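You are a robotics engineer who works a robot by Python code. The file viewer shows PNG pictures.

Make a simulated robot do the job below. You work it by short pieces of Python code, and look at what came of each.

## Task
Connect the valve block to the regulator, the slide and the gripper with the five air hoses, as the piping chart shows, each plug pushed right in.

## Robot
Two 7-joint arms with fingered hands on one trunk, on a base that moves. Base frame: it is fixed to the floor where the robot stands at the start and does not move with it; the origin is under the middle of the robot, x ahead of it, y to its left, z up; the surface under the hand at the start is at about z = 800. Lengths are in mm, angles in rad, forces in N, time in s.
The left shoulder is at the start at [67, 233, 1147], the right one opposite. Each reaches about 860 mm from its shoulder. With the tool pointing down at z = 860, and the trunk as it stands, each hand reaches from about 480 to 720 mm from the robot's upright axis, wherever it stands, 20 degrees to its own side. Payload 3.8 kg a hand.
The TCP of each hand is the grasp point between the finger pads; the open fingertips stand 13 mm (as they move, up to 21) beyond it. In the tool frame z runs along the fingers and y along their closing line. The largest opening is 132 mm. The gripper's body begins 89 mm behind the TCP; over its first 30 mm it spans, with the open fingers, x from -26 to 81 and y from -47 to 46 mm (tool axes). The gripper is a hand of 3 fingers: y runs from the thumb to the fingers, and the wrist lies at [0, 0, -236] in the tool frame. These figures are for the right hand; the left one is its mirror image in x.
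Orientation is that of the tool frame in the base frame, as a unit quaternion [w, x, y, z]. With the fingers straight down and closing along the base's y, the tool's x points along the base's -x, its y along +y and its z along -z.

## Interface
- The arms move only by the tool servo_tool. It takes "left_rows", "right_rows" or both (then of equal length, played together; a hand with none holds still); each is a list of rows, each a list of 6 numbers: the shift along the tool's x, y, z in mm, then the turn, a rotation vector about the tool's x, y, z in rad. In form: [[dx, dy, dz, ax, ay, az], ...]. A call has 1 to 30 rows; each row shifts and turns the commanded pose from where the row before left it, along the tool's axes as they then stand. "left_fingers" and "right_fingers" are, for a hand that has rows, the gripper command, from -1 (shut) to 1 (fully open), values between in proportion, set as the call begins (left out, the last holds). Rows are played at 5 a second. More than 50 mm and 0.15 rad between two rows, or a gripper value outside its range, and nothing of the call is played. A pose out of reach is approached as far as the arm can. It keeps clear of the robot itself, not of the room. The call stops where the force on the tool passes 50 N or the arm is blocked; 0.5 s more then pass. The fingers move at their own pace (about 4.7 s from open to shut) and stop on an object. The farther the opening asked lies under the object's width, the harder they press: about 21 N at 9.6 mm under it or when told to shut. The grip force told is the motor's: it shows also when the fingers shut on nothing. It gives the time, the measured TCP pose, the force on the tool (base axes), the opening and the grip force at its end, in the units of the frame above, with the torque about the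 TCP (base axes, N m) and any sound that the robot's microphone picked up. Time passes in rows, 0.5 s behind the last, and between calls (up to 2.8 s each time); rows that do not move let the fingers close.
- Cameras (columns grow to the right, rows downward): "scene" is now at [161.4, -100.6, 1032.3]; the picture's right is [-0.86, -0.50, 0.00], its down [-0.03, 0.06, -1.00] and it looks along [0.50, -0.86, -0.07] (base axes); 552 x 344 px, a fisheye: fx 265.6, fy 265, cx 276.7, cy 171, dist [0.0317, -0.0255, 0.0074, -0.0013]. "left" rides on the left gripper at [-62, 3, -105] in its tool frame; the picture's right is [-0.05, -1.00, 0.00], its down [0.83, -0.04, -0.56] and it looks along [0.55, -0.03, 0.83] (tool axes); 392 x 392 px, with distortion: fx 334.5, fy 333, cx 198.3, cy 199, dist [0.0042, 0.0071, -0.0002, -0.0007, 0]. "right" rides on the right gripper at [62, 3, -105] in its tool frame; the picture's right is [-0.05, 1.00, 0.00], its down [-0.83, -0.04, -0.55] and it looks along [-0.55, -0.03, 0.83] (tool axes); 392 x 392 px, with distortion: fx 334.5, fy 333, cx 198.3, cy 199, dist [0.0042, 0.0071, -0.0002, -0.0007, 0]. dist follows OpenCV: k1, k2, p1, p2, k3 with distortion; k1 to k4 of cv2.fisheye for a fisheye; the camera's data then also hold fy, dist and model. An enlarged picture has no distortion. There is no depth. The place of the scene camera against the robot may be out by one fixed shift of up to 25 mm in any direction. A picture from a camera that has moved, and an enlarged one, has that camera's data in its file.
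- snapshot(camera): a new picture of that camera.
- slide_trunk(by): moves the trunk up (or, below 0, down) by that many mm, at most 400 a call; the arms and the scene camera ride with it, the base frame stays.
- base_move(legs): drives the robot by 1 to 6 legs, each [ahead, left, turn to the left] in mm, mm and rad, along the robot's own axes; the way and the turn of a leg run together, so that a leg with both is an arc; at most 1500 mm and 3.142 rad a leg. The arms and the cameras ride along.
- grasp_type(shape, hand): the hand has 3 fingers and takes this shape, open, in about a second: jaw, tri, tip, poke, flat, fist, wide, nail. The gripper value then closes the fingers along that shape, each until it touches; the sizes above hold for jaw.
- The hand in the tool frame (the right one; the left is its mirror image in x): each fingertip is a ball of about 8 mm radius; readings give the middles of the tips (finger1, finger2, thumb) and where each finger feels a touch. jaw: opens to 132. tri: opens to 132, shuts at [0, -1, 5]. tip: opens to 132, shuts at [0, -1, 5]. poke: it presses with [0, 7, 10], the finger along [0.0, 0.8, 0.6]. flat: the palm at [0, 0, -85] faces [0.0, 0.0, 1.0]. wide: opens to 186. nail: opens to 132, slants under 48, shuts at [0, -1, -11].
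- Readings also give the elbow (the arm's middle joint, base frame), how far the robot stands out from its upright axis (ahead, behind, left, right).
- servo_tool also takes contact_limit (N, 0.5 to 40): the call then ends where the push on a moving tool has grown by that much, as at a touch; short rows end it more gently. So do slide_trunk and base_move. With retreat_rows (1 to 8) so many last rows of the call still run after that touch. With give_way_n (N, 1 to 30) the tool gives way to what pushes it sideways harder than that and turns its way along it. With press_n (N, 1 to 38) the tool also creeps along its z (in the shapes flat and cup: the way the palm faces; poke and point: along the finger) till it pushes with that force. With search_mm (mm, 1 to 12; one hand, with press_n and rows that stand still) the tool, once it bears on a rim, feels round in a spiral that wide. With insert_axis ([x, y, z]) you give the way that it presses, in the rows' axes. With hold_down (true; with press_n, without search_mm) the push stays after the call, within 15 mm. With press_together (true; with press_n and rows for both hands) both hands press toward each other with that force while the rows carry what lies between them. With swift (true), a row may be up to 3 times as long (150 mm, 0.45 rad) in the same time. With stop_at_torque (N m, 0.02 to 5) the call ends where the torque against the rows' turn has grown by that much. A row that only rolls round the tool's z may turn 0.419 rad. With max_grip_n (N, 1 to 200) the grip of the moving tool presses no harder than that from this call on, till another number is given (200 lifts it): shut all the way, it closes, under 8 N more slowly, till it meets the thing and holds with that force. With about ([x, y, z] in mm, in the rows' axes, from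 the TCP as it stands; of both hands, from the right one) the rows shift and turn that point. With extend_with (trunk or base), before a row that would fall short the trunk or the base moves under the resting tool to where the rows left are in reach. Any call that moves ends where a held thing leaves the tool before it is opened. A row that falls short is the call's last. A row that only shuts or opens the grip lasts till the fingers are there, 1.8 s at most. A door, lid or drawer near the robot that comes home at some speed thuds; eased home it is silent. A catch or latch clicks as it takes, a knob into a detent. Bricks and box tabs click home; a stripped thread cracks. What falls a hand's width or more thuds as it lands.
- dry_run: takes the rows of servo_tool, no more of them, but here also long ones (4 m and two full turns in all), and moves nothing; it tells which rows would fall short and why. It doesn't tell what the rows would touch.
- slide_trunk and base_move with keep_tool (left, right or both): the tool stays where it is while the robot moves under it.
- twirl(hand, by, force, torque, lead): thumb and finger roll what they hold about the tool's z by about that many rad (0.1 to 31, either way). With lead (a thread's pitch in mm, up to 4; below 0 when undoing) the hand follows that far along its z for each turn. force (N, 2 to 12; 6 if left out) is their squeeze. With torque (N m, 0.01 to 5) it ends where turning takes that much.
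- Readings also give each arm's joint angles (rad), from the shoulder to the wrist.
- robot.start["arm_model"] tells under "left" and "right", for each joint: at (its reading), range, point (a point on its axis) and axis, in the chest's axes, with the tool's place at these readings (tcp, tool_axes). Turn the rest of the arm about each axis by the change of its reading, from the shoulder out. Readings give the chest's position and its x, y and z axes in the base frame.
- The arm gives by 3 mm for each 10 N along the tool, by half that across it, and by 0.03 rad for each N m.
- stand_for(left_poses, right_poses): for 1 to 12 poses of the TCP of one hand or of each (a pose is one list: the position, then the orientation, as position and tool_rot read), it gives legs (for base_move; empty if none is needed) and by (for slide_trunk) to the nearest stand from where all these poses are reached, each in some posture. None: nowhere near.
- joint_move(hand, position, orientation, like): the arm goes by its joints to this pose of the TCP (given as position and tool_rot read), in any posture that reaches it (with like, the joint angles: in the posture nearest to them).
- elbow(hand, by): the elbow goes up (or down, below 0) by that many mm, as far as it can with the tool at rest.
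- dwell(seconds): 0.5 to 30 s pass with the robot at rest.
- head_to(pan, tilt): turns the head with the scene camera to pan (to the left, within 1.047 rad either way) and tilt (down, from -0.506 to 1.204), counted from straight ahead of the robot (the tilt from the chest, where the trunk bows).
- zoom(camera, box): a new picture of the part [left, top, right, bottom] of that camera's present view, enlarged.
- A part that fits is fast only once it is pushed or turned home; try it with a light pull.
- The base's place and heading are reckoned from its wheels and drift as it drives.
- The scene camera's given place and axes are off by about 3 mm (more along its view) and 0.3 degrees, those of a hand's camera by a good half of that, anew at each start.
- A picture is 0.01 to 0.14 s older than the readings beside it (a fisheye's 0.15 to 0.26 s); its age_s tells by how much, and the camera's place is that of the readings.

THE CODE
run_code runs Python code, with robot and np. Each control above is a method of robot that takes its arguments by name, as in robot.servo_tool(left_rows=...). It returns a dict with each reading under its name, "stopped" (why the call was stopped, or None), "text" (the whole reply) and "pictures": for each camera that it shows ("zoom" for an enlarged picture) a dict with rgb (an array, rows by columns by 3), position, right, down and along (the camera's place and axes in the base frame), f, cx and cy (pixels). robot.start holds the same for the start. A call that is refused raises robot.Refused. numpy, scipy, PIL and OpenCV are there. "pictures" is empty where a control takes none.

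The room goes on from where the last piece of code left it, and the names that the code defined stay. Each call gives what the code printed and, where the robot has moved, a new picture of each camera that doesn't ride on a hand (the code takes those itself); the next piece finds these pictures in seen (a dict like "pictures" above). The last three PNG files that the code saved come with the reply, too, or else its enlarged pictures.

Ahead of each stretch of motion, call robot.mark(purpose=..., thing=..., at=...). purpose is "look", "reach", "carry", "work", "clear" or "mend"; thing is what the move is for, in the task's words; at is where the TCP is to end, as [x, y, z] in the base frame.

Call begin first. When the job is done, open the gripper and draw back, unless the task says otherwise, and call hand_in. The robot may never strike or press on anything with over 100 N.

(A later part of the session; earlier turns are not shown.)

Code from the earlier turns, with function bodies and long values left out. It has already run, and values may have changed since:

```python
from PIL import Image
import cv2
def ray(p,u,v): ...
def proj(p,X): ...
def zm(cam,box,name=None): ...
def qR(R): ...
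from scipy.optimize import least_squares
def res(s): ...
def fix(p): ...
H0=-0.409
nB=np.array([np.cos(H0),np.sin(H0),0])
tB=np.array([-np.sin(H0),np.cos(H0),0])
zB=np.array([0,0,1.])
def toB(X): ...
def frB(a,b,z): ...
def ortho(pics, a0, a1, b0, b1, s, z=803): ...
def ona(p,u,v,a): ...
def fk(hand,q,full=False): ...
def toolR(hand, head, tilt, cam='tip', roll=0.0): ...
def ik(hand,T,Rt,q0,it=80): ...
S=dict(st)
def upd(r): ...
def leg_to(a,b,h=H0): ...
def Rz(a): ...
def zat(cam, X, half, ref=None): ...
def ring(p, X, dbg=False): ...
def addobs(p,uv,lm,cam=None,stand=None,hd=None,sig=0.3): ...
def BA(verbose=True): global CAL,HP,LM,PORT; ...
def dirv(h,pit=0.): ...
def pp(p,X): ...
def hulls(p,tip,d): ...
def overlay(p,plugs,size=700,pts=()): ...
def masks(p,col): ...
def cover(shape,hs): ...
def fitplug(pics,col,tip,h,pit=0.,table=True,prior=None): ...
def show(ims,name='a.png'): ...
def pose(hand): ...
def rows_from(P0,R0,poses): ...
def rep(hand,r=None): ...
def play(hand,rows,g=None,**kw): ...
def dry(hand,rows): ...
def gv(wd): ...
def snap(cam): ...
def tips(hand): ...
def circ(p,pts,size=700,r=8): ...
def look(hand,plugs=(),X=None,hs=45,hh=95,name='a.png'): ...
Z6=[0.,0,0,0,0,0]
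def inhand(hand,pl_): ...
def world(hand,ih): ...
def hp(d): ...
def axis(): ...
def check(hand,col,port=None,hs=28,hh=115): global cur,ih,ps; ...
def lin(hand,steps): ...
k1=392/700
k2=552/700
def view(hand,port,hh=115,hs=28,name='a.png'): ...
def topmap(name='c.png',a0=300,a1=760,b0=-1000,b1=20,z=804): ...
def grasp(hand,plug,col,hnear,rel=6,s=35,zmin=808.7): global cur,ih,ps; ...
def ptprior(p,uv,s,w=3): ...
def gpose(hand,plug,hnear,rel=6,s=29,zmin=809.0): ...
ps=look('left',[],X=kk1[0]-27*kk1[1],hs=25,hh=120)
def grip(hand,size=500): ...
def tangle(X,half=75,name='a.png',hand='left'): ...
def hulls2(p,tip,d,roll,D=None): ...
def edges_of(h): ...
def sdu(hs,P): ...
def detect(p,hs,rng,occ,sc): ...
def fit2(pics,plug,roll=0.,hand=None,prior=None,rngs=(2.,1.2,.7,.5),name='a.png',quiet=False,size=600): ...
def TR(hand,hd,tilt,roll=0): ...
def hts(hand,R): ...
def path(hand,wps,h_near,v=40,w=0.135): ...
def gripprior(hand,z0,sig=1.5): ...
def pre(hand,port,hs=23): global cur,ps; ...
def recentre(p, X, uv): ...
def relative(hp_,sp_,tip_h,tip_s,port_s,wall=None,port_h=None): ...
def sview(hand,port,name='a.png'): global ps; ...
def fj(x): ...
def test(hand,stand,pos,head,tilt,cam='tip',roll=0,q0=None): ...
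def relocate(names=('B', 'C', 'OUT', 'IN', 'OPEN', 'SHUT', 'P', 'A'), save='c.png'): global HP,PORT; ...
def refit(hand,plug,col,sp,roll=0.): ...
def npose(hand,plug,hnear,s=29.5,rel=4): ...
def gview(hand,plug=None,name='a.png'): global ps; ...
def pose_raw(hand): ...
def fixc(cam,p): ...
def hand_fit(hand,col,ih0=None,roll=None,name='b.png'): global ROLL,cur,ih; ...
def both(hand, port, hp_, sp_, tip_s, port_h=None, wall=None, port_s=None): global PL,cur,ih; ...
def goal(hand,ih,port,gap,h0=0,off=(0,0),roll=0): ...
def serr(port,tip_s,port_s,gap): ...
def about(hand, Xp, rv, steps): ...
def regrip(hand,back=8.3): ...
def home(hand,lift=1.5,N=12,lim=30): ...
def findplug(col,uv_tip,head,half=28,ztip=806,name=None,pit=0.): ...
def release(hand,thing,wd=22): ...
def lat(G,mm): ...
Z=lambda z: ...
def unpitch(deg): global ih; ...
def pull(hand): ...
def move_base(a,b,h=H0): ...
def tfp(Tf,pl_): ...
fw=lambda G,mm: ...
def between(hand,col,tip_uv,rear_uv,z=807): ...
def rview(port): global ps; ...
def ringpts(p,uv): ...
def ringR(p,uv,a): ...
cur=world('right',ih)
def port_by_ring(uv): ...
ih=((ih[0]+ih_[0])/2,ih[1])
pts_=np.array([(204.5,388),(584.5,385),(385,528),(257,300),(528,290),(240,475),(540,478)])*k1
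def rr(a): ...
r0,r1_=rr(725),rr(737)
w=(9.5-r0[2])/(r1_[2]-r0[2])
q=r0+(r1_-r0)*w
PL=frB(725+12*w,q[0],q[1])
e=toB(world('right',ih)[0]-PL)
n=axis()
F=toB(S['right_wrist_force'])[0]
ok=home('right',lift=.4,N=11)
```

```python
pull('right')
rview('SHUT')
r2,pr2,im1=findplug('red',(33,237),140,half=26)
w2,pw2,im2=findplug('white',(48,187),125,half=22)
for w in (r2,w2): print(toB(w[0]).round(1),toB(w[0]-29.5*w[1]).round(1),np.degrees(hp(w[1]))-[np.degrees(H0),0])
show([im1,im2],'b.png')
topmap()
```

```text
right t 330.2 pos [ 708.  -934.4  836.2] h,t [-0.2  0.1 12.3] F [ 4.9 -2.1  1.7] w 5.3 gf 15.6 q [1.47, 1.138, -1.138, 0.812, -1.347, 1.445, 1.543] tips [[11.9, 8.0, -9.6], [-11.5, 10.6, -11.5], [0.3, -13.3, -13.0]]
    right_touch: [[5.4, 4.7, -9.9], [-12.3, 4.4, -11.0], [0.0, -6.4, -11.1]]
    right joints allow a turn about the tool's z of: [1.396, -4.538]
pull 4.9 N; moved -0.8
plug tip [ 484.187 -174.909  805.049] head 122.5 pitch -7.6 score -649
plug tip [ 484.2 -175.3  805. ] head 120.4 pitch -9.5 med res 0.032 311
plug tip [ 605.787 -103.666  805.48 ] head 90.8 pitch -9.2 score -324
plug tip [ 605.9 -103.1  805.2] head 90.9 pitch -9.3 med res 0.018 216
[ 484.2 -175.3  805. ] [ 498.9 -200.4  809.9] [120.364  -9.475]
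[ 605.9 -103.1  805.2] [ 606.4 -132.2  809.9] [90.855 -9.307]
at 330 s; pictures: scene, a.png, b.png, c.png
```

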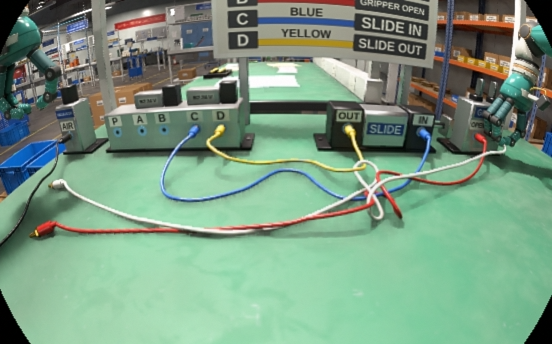

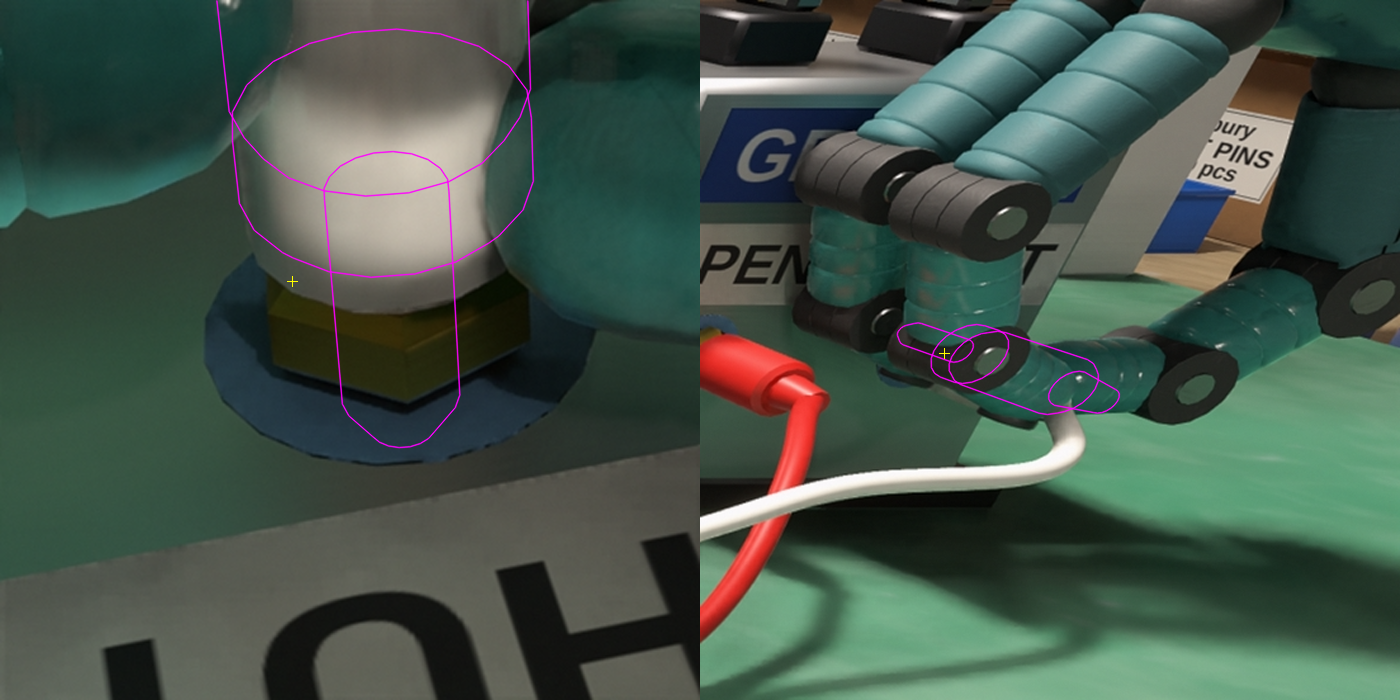

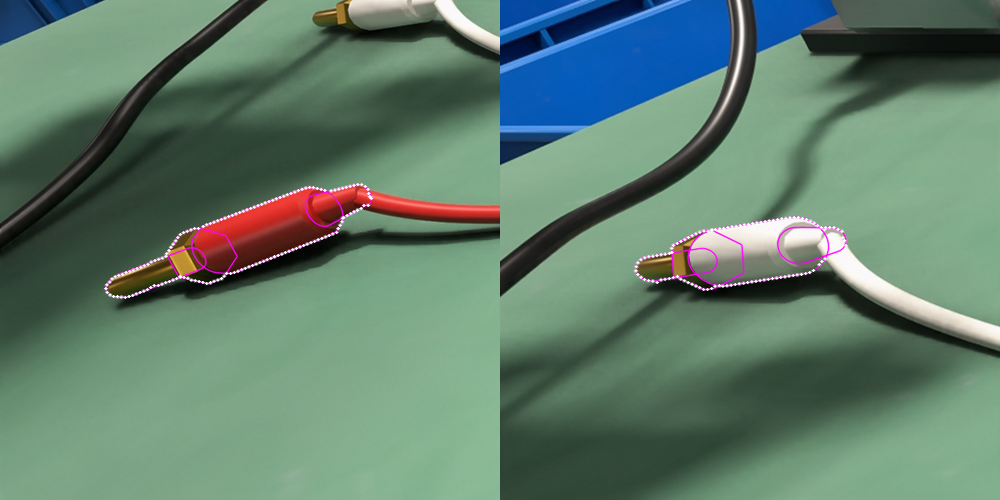

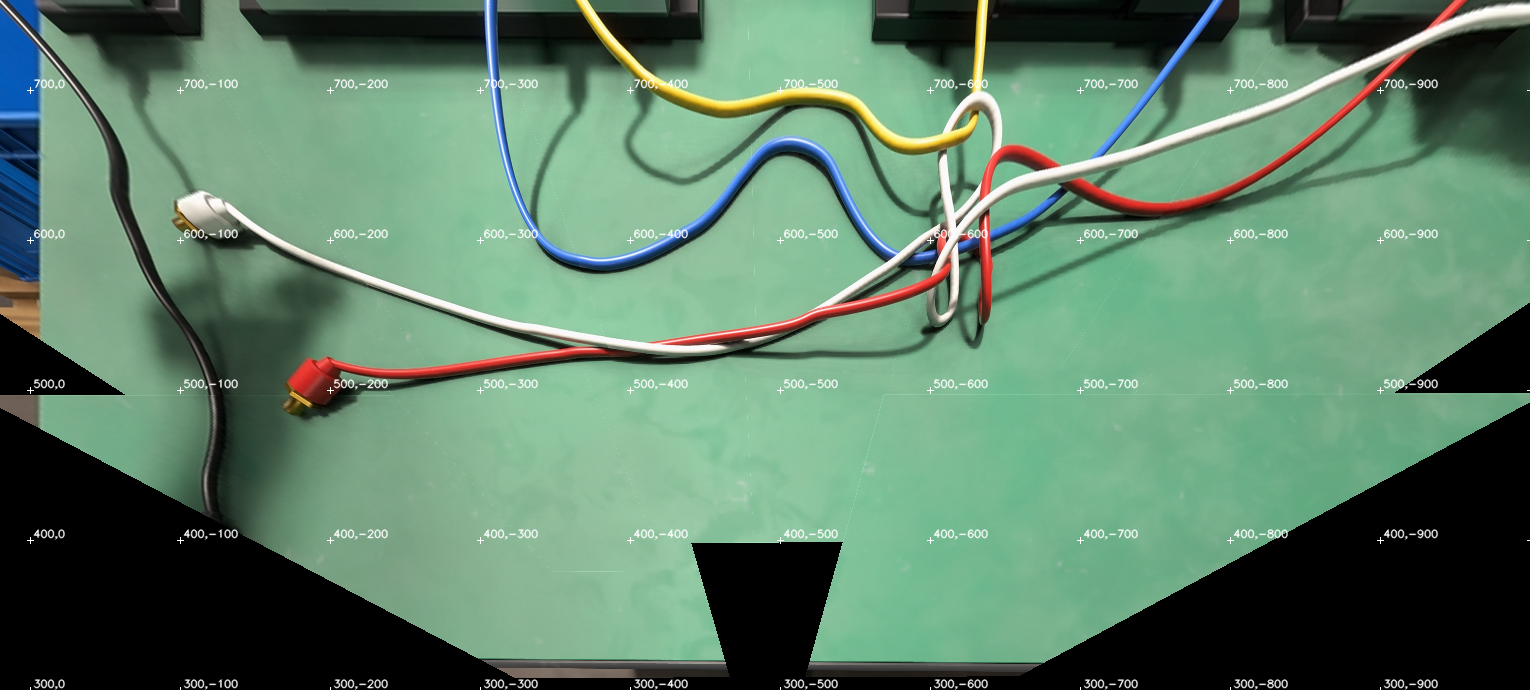

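```python
U=release('right','white hose plug',wd=21)
robot.mark(purpose='clear',thing='white hose plug',at=list(frB(590,-900,935)))
rows=path('right',[U,(655,-930,910,-3,0,7),(590,-900,935,-10,0,0)],0)
dry('right',rows);play('right',rows)
G=npose('left',r2,120);print(G);rep('left')
robot.mark(purpose='reach',thing='red hose plug',at=list(frB(*G[:3])))
rows=path('left',[(520,-185,880,95,-3,0),G+Z(35)],15)
dry('left',rows)
```

```text
right t 331.3 pos [ 707.7 -932.6  833.8] h,t [-0.3 -0.1 12.2] F [1.1 0.  0.4] w 21.6 gf 0.1 q [1.471, 1.131, -1.14, 0.801, -1.347, 1.449, 1.539] tips [[12.3, 18.7, -11.2], [-11.8, 18.8, -10.8], [0.7, -20.0, -11.6]]
    left_mean force: [-0.02, 0.02, 0.04]
    right_mean force: [0.32, -0.53, 0.72]
    right joints allow a turn about the tool's z of: [1.396, -4.538]
6 every row is in reach
right fingertips at the last pose, as now bent (base frame): [[183.0, -1039.0, 947.0], [203.0, -1052.0, 947.0], [171.0, -1078.0, 948.0]]
right t 332.9 pos [ 589.  -901.2  937. ] h,t [-9.9  0.7 -0. ] F [-0.5  0.9  0.2] w 21.6 gf 0.0 q [1.513, 1.583, -1.115, 1.726, -1.429, 1.518, 2.271] tips [[12.0, 18.4, -12.2], [-11.8, 18.8, -10.8], [0.2, -18.7, -11.9]]
    right joints allow a turn about the tool's z of: [0.698, -5.236]
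[ 499.048 -201.594  797.84   120.364   -5.475    0.   ]
left t 332.9 pos [ 603.5 -123.6  930.4] h,t [14.8  2.9 -5. ] F [0.1 0.3 0.4] w 24.0 gf 0.0 q [1.967, 1.585, -1.716, 1.735, -1.29, 1.246, -0.812] tips [[-11.2, 20.3, -11.3], [11.8, 19.7, -11.1], [0.0, -21.2, -12.0]]
15 every row is in reach
left fingertips at the last pose, as now bent (base frame): [[356.0, -374.0, 843.0], [359.0, -398.0, 845.0], [399.0, -381.0, 845.0]]
at 333 s; pictures: scene
```

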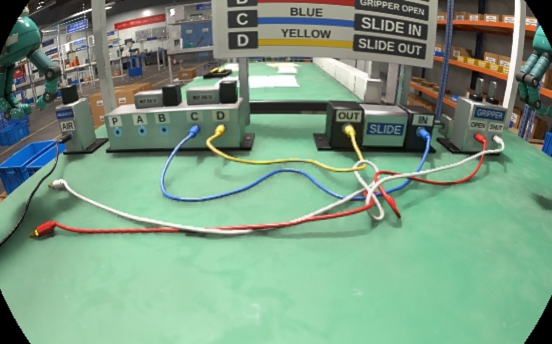

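```python
play('left',rows)
r2b=refit('left',r2,'red',pr2)
print(toB(r2b[0]).round(1),toB(r2b[0]-29.5*r2b[1]).round(1),np.degrees(hp(r2b[1]))-[np.degrees(H0),0])
print(npose('left',r2b,120))
```

```text
left t 336.4 pos [ 499.4 -203.2  834.2] h,t [120.4  -5.5  -0.3] F [-0.8  0.2 -1.1] w 24.0 gf 0.1 q [1.883, 1.592, -1.873, 2.199, -1.602, 0.981, 1.501] tips [[-11.2, 20.3, -11.3], [11.8, 19.7, -11.1], [0.0, -21.2, -12.0]]
    left joints allow a turn about the tool's z of: [4.363, -1.396]
plug tip [ 480.068 -172.572  804.263] head 121.5 pitch -11.8 score -429
plug tip [ 480.  -172.5  805. ] head 121.6 pitch -9.5 med res 0.065 231
[ 480.  -172.5  805. ] [ 495.3 -197.3  809.9] [121.614  -9.477]
[ 495.406 -198.476  797.847  121.614   -5.477    0.   ]
at 336 s; pictures: scene, a.png
```

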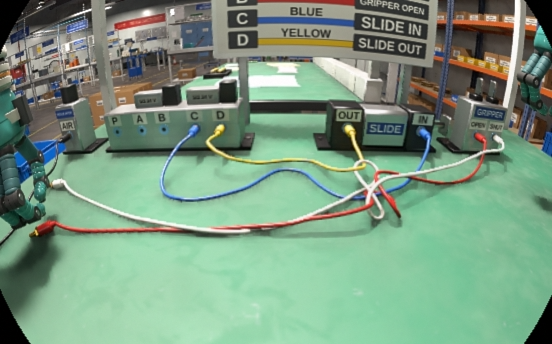

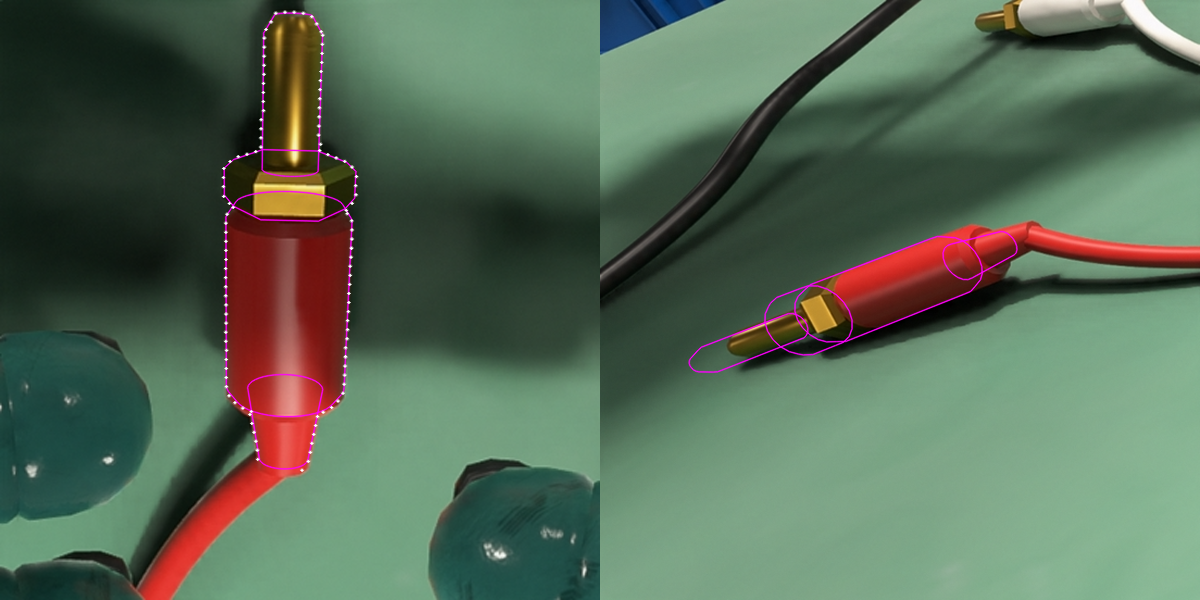

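```python
G=npose('left',r2b,120)
play('left',path('left',[G+Z(16),G+Z(0.3)],120,v=9),gv(22),contact_limit=5)
gview('left',r2b)
```

```text
left t 338.4 pos [ 495.7 -196.7  798.4] h,t [121.3  -5.2   0.2] F [0.1 0.8 3.5] w 22.3 gf 0.1 q [1.798, 1.553, -1.894, 2.168, -1.677, 0.908, 1.536] tips [[-12.1, 18.5, -12.6], [12.2, 19.5, -9.7], [0.0, -19.6, -12.1]]
    left_touch: [[-15.8, 13.6, -4.0], -, [-5.3, -13.9, -2.3]]
    left joints allow a turn about the tool's z of: [4.538, -1.396]
in hand: tip [-28.1   0.9  -9.2] dir [-0.997  0.005  0.075]
at 338 s; pictures: scene, a.png
```

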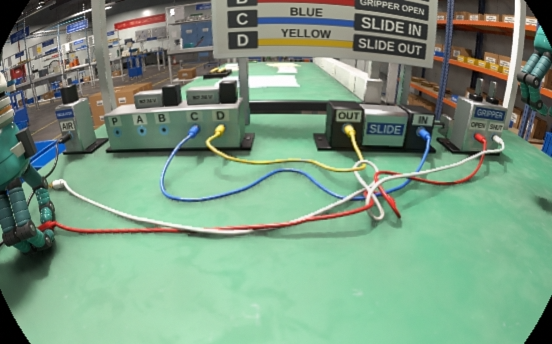

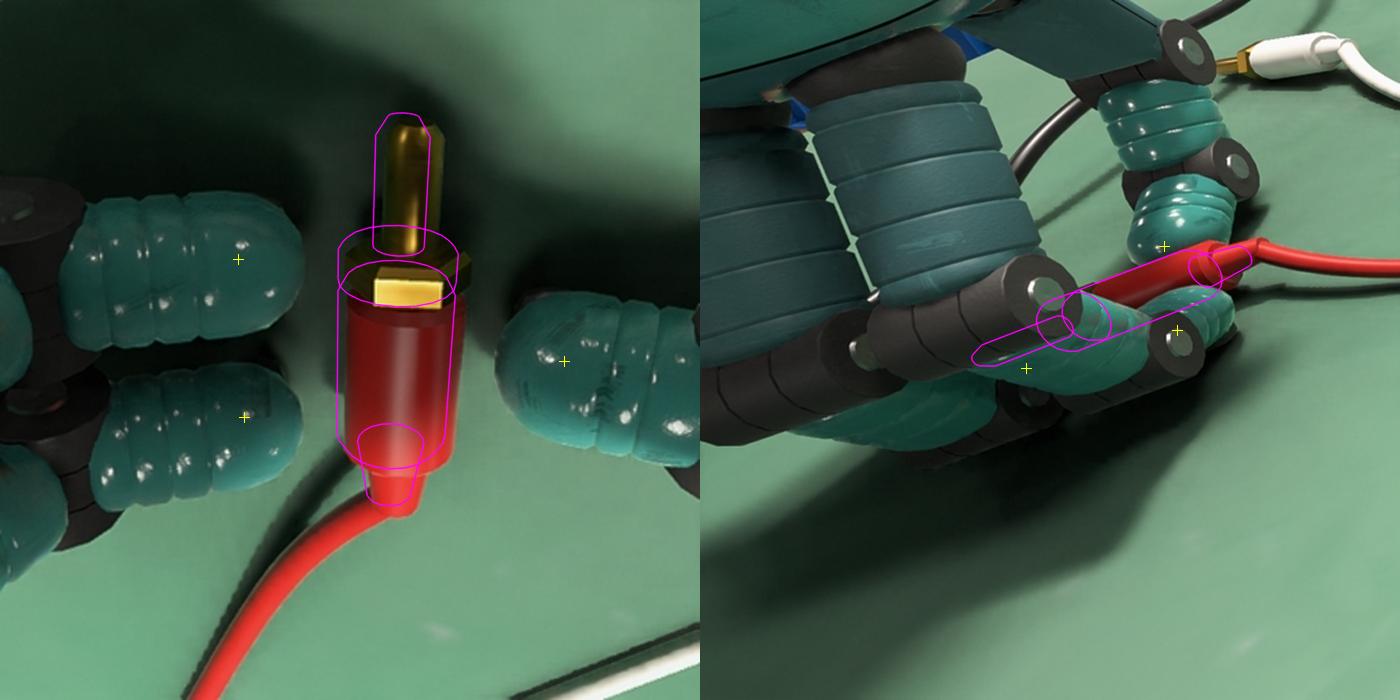

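```python
d=dirv(H0+np.radians(121.3))
play('left',lin('left',[-2.0*d+1.0*zB-0.5*np.cross(zB,d)]))
play('left',[Z6]*3,-1,max_grip_n=11)
gview('left')
hand_fit('left','red')
```

```text
left t 339.1 pos [ 496.7 -199.2  797.5] h,t [121.3  -5.1   0.3] F [-0.7 -0.9  1. ] w 22.1 gf 0.1 q [1.799, 1.548, -1.89, 2.164, -1.672, 0.913, 1.536] tips [[-12.2, 19.3, -11.2], [12.2, 19.5, -9.7], [0.0, -19.6, -12.1]]
    left_touch: [[-16.2, 12.6, -3.5], -, -]
    left joints allow a turn about the tool's z of: [4.538, -1.396]
left t 340.6 pos [ 496.6 -199.2  797.4] h,t [121.3  -5.2   0.2] F [-0.1 -0.1  0.9] w 8.7 gf 11.4 q [1.798, 1.548, -1.89, 2.166, -1.674, 0.911, 1.536] tips [[-11.9, 10.5, -11.3], [11.7, 11.2, -9.8], [-0.2, -13.6, -12.8]]
    left_mean force: [-0.49, -0.26, 1.11]
    left_touch: [[-11.1, 5.0, -10.0], [11.4, 4.9, -10.8], [-0.2, -7.5, -11.7]]
    right_mean force: [0.01, 0.03, -0.06]
    left joints allow a turn about the tool's z of: [4.538, -1.396]
plug tip [ 482.628 -173.002  803.605] head 121.1 pitch -10.7 score -336
in hand: tip [-29.4  -1.6 -10.4] dir [-0.993 -0.002  0.114]
fit 0.079 cam dev [ 0.1 -2.3 -0.5]
at 341 s; pictures: scene, a.png, b.png
```

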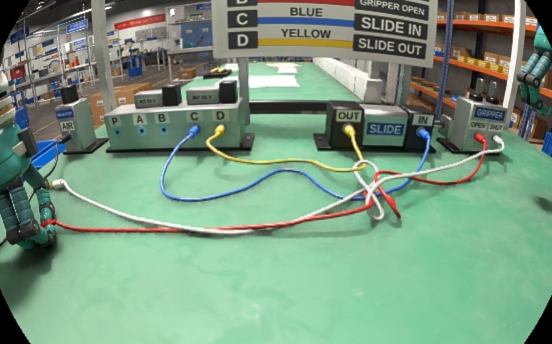

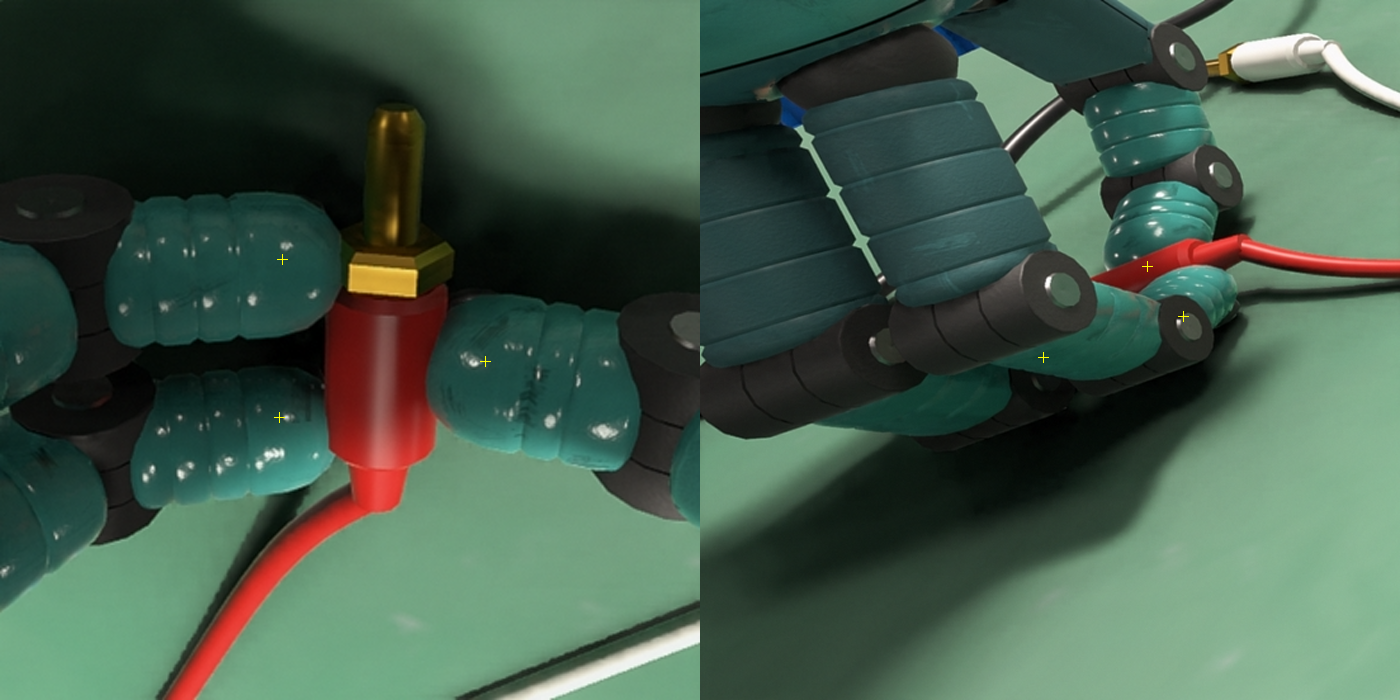

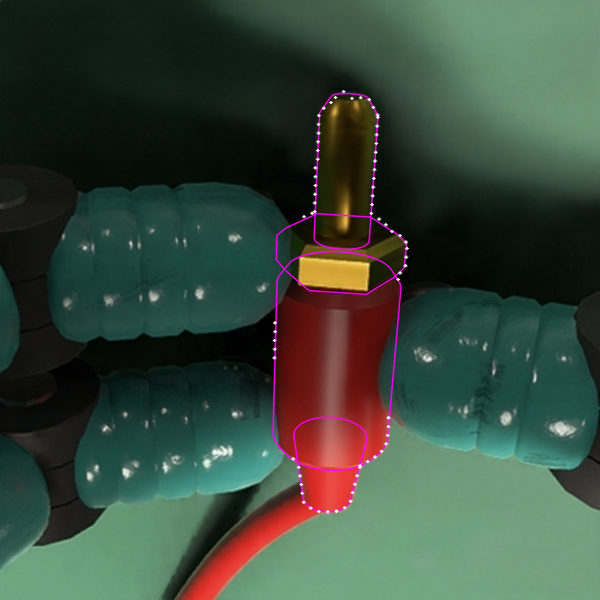

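```python
unpitch(2.5)
Gp=goal('left',ih,'B',34,roll=-6);print(Gp)
Gq=Gp.copy();Gq[3]=10;Gq[4]=9;Gq[1]-=2
robot.mark(purpose='carry',thing='red hose plug to port B',at=list(frB(*Gq[:3])))
rows=path('left',[(498,-201,812,120,-5,0),(560,-250,850,75,2,-2),(640,-295,843,25,8,-5),Gq],121,v=30)
dry('left',rows)
play('left',rows)
hand_fit('left','red',ih);unpitch(2.5)
pre('left','B')
```

```text
[ 669.028 -299.517  834.338   -0.228    4.035   -6.   ]
16 every row is in reach
left fingertips at the last pose, as now bent (base frame): [[507.0, -533.0, 847.0], [484.0, -528.0, 842.0], [490.0, -554.0, 849.0]]
left t 344.3 pos [ 668.6 -301.   835.3] h,t [10.   9.3 -6.3] F [-0.6 -0.7 -0.9] w 8.7 gf 10.7 q [1.887, 1.105, -1.742, 1.663, -1.538, 0.988, -0.424] tips [[-11.9, 10.5, -11.3], [12.2, 11.4, -11.2], [-0.2, -13.6, -12.8]]
    left_touch: [[-10.7, 5.1, -10.3], [10.7, 5.2, -10.9], [-0.3, -7.6, -12.0]]
    left joints allow a turn about the tool's z of: [2.443, -3.491]
in hand: tip [-28.9  -1.8  -7.7] dir [-0.984  0.001  0.178]
fit 0.066 cam dev [-0.4 -0.5 -0.2]
at 344 s; pictures: scene, b.png, a.png
```

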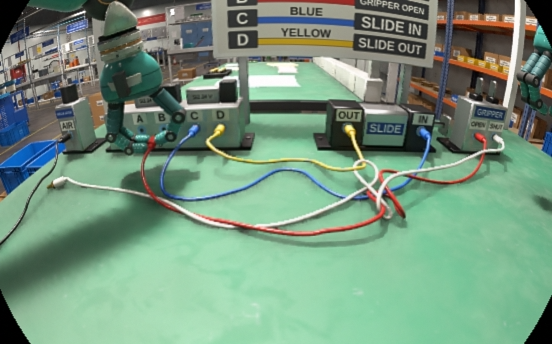

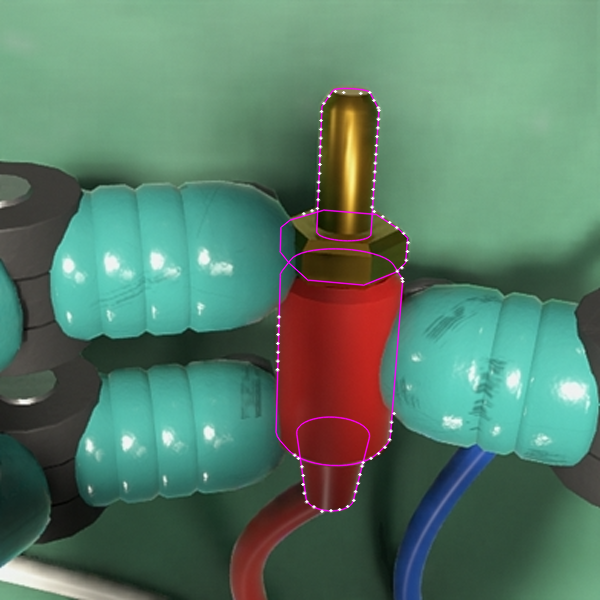

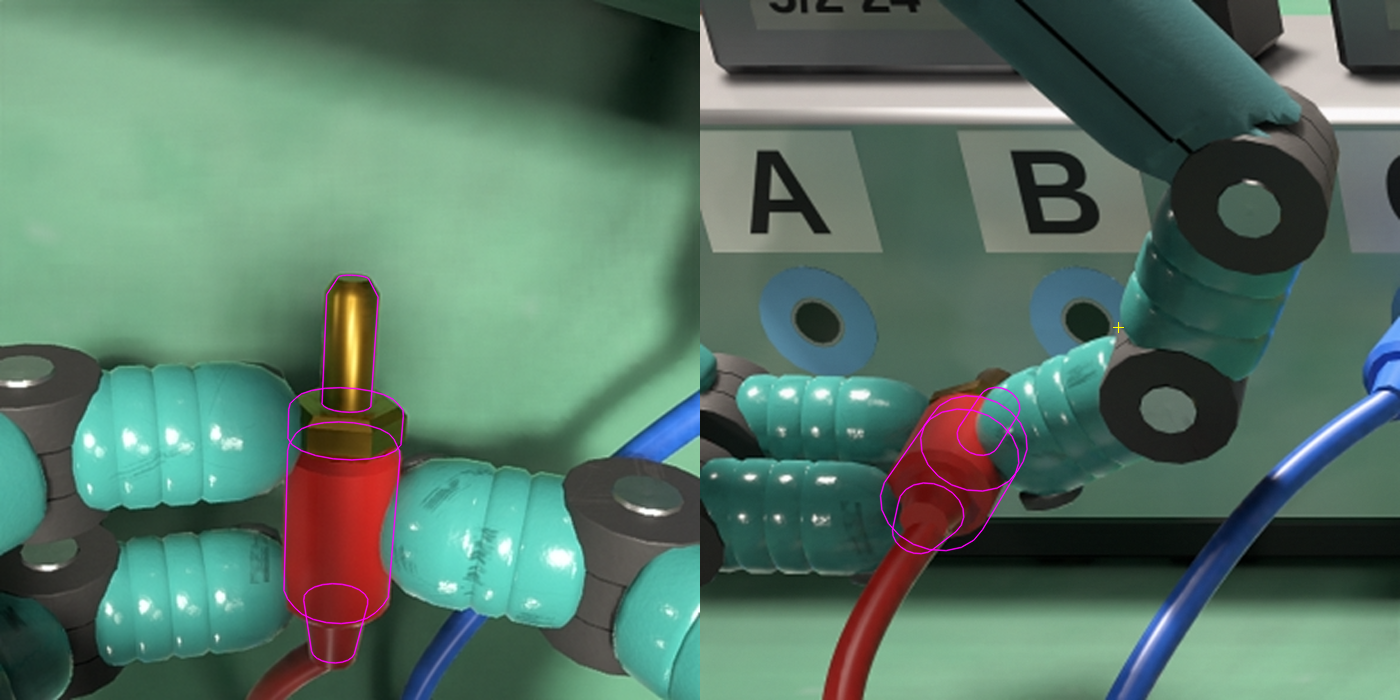

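```python
hf=fixc('left',snap('left'));hz=fixc('left',zm('left',[120,0,392,120]))
im=overlay(hf,[cur],pts=[PORT['B'],PORT['A'],PORT['C']])
Image.fromarray(im).save('b.png');Image.fromarray(cv2.resize(hz['rgb'],None,fx=3,fy=3)).save('c.png')
print(toB(hf['position']),hz['rgb'].shape,k1,k2)
```

```text
[ 710.614 -278.867  952.174] (392, 392, 3) 0.56 0.7885714285714286
at 344 s; pictures: b.png, c.png
```

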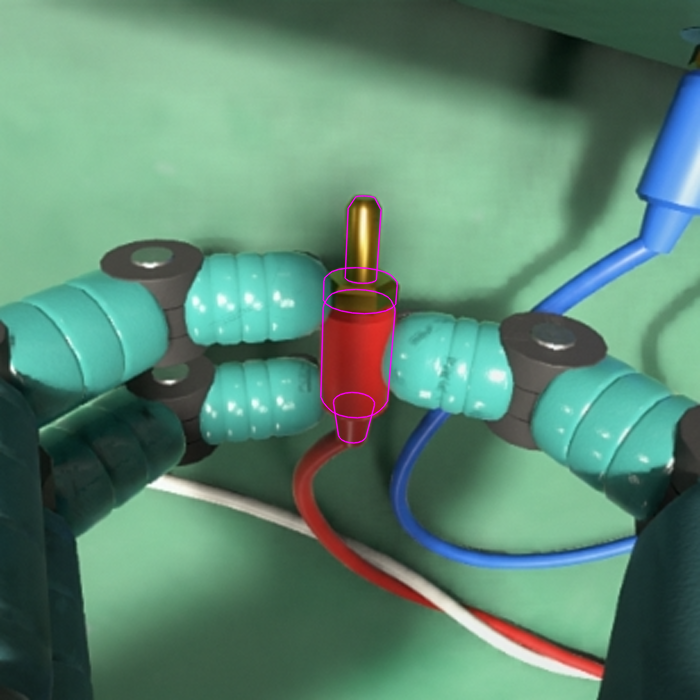

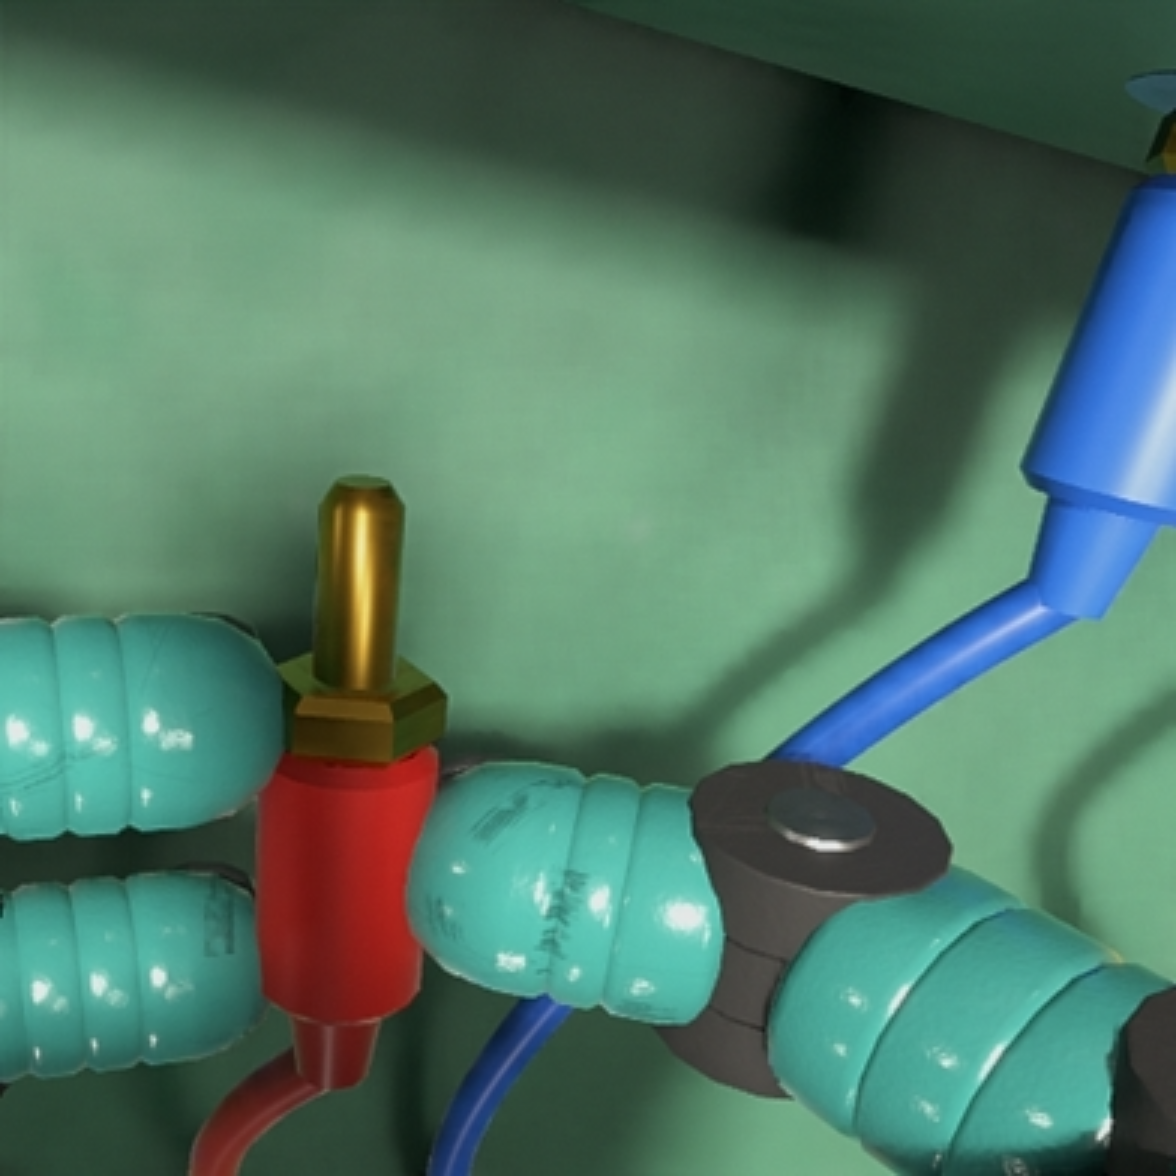

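```python
sw=zat('scene',PORT['B']-15*axis()-8*tB,34)
Image.fromarray(cv2.resize(sw['rgb'],None,fx=2.5,fy=2.5,interpolation=cv2.INTER_CUBIC)).save('a.png');print(sw['rgb'].shape)
```

```text
(552, 552, 3)
at 344 s; pictures: a.png
```

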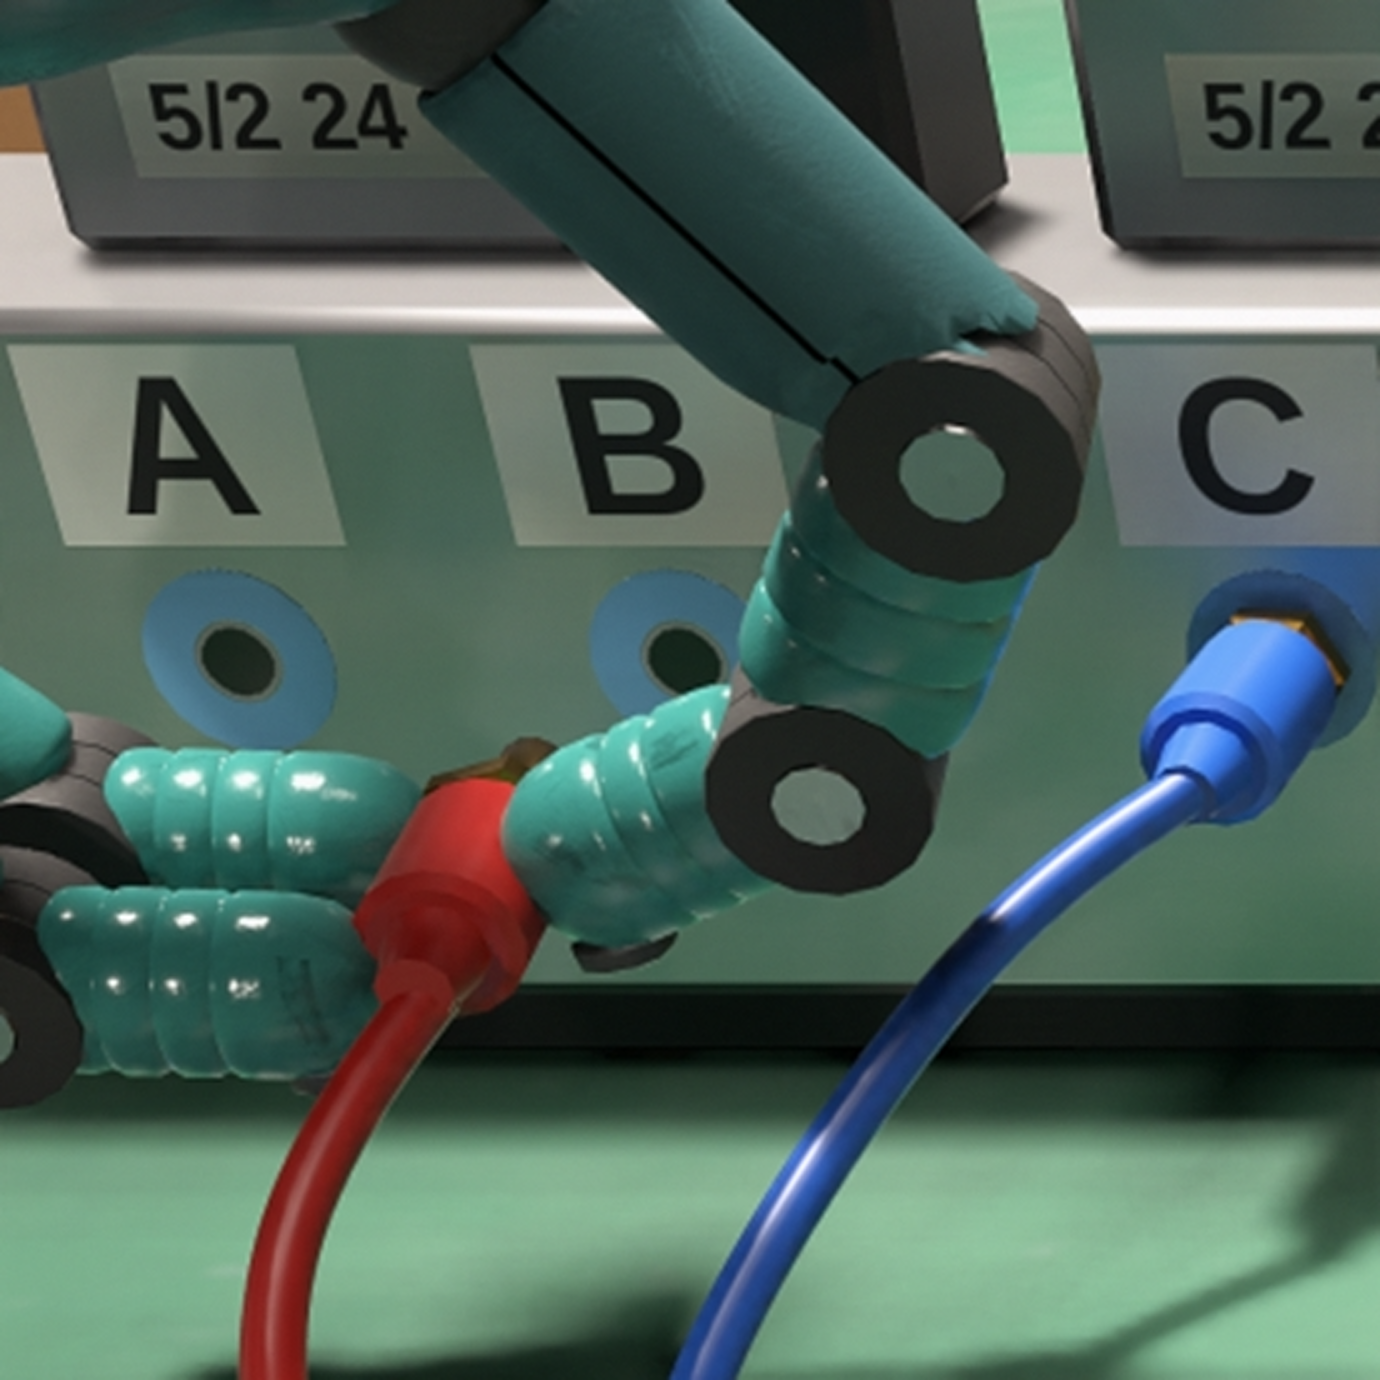

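```python
def joint(hand,port,sp,ks,S_pts,hp_,kh,H_pts):
    # S_pts/H_pts: name -> pixel; names: 'tip','cone', port names, or port name+'c' for the boot end of a seated plug
    global ih,PL,cur
    c0=world(hand,ih);h,p=hp(c0[1]);P,R=pose(hand);n=axis()
    def pt(x,nm):
        T=c0[0]+x[:3];d=dirv(h+x[3]/50,p+x[4]/50)
        if nm=='tip': return T
        if nm=='cone': return T-49*d
        if nm.endswith('c'): return PORT[nm[:-1]]+x[5:8]-35.5*n
        return PORT[nm]+x[5:8]
    rs={k:ray(sp,(u+.5)/ks-.5,(v+.5)/ks-.5) for k,(u,v) in S_pts.items()};rh={k:ray(hp_,(u+.5)/kh-.5,(v+.5)/kh-.5) for k,(u,v) in H_pts.items()}
    def f(x):
        g=R.T@((pt(x,'tip')*20+pt(x,'cone')*29)/49-P)
        return np.r_[np.concatenate([np.cross(pt(x,k)-o-x[8:11],d)/.3 for k,(o,d) in rs.items()]+[np.cross(pt(x,k)-o,d)/.3 for k,(o,d) in rh.items()]),(g[2]+11.5)/1.2,x[5:8]/4,x[8:11]/2.5,x[3:5]/5]
    so=least_squares(f,np.zeros(11));x=so.x;C=np.linalg.inv(so.jac.T@so.jac);J=np.zeros((3,11));J[:,:3]=np.eye(3);J[:,5:8]=-np.eye(3);B=np.array([nB,tB,zB])
    cur=(pt(x,'tip'),(pt(x,'tip')-pt(x,'cone'))/49);ih=inhand(hand,cur);PL=pt(x,port)
    print('port',toB(PL).round(1),'tip-port',toB(cur[0]-PL).round(1),'+-',np.sqrt(np.diag(B@J@C@J.T@B.T)).round(1),'cam shift',toB(x[8:11]).round(1),'maxres',abs(so.fun).max().round(1),'h,p',np.degrees(hp(cur[1]))-[np.degrees(H0),0])
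joint('left','B',sw,2.5,dict(A=(239,661),B=(685,661),C=(1281,661),tip=(532,760),cone=(414,997),Cc=(1183,797)),hz,3,dict(tip=(362,481),cone=(330,1070),Cc=(1067,600)))
print(goal('left',ih,PL,2.5,roll=-6))
```

```text
in hand: tip [-29.9  -1.2 -11.4] dir [-0.995  0.015  0.1  ]
port [ 733.6 -293.7  847.8] tip-port [-37.9  -2.    3.6] +- [0.3 0.3 0.4] cam shift [1.9 1.9 0.3] maxres 2.7 h,p [11.256  3.45 ]
[ 702.49  -293.349  833.389   -1.225    5.827   -6.   ]
at 344 s; pictures: none, as the robot has not moved
```

```python
Gp=goal('left',ih,PL,3,roll=-6);ihB=ih
robot.mark(purpose='work',thing='red hose plug into port B',at=list(frB(*Gp[:3])+11*axis()))
play('left',path('left',[Gp-np.r_[10,0,0,0,0,0],Gp],10,v=10),contact_limit=6)
def lview(port,hs=34,off=-8):
    global sw,hz
    sw=zat('scene',PORT[port]-15*axis()+off*tB,hs);hz=fixc('left',zm('left',[120,0,392,272]));c=world('left',ih)
    a=cv2.resize(hz['rgb'],None,fx=2.5,fy=2.5,interpolation=cv2.INTER_CUBIC).copy()
    for X in (c[0],c[0]-49*c[1]): uv=(proj(hz,X)[0]+.5)*2.5-.5;print(uv.round());cv2.drawMarker(a,tuple(int(v) for v in uv),(255,255,0),0,14,1)
    Image.fromarray(a).save('b.png');Image.fromarray(cv2.resize(sw['rgb'],None,fx=2.5,fy=2.5,interpolation=cv2.INTER_CUBIC)[250:1150]).save('a.png')
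lview('B')
```

```text
left t 346.1 pos [ 703.5 -292.2  834.6] h,t [-0.8  5.6 -6.1] F [ 0.2  0.4 -0.5] w 8.7 gf 10.6 q [1.836, 1.018, -1.676, 1.393, -1.365, 1.077, -0.862] tips [[-11.9, 10.5, -11.3], [12.2, 11.4, -11.2], [0.3, -15.2, -11.7]]
    left_touch: [[-11.3, 5.1, -9.2], [11.4, 5.8, -10.9], [0.0, -8.0, -11.7]]
    left joints allow a turn about the tool's z of: [2.094, -4.189]
[299. 399.]
[280. 881.]
at 346 s; pictures: scene, b.png, a.png
```

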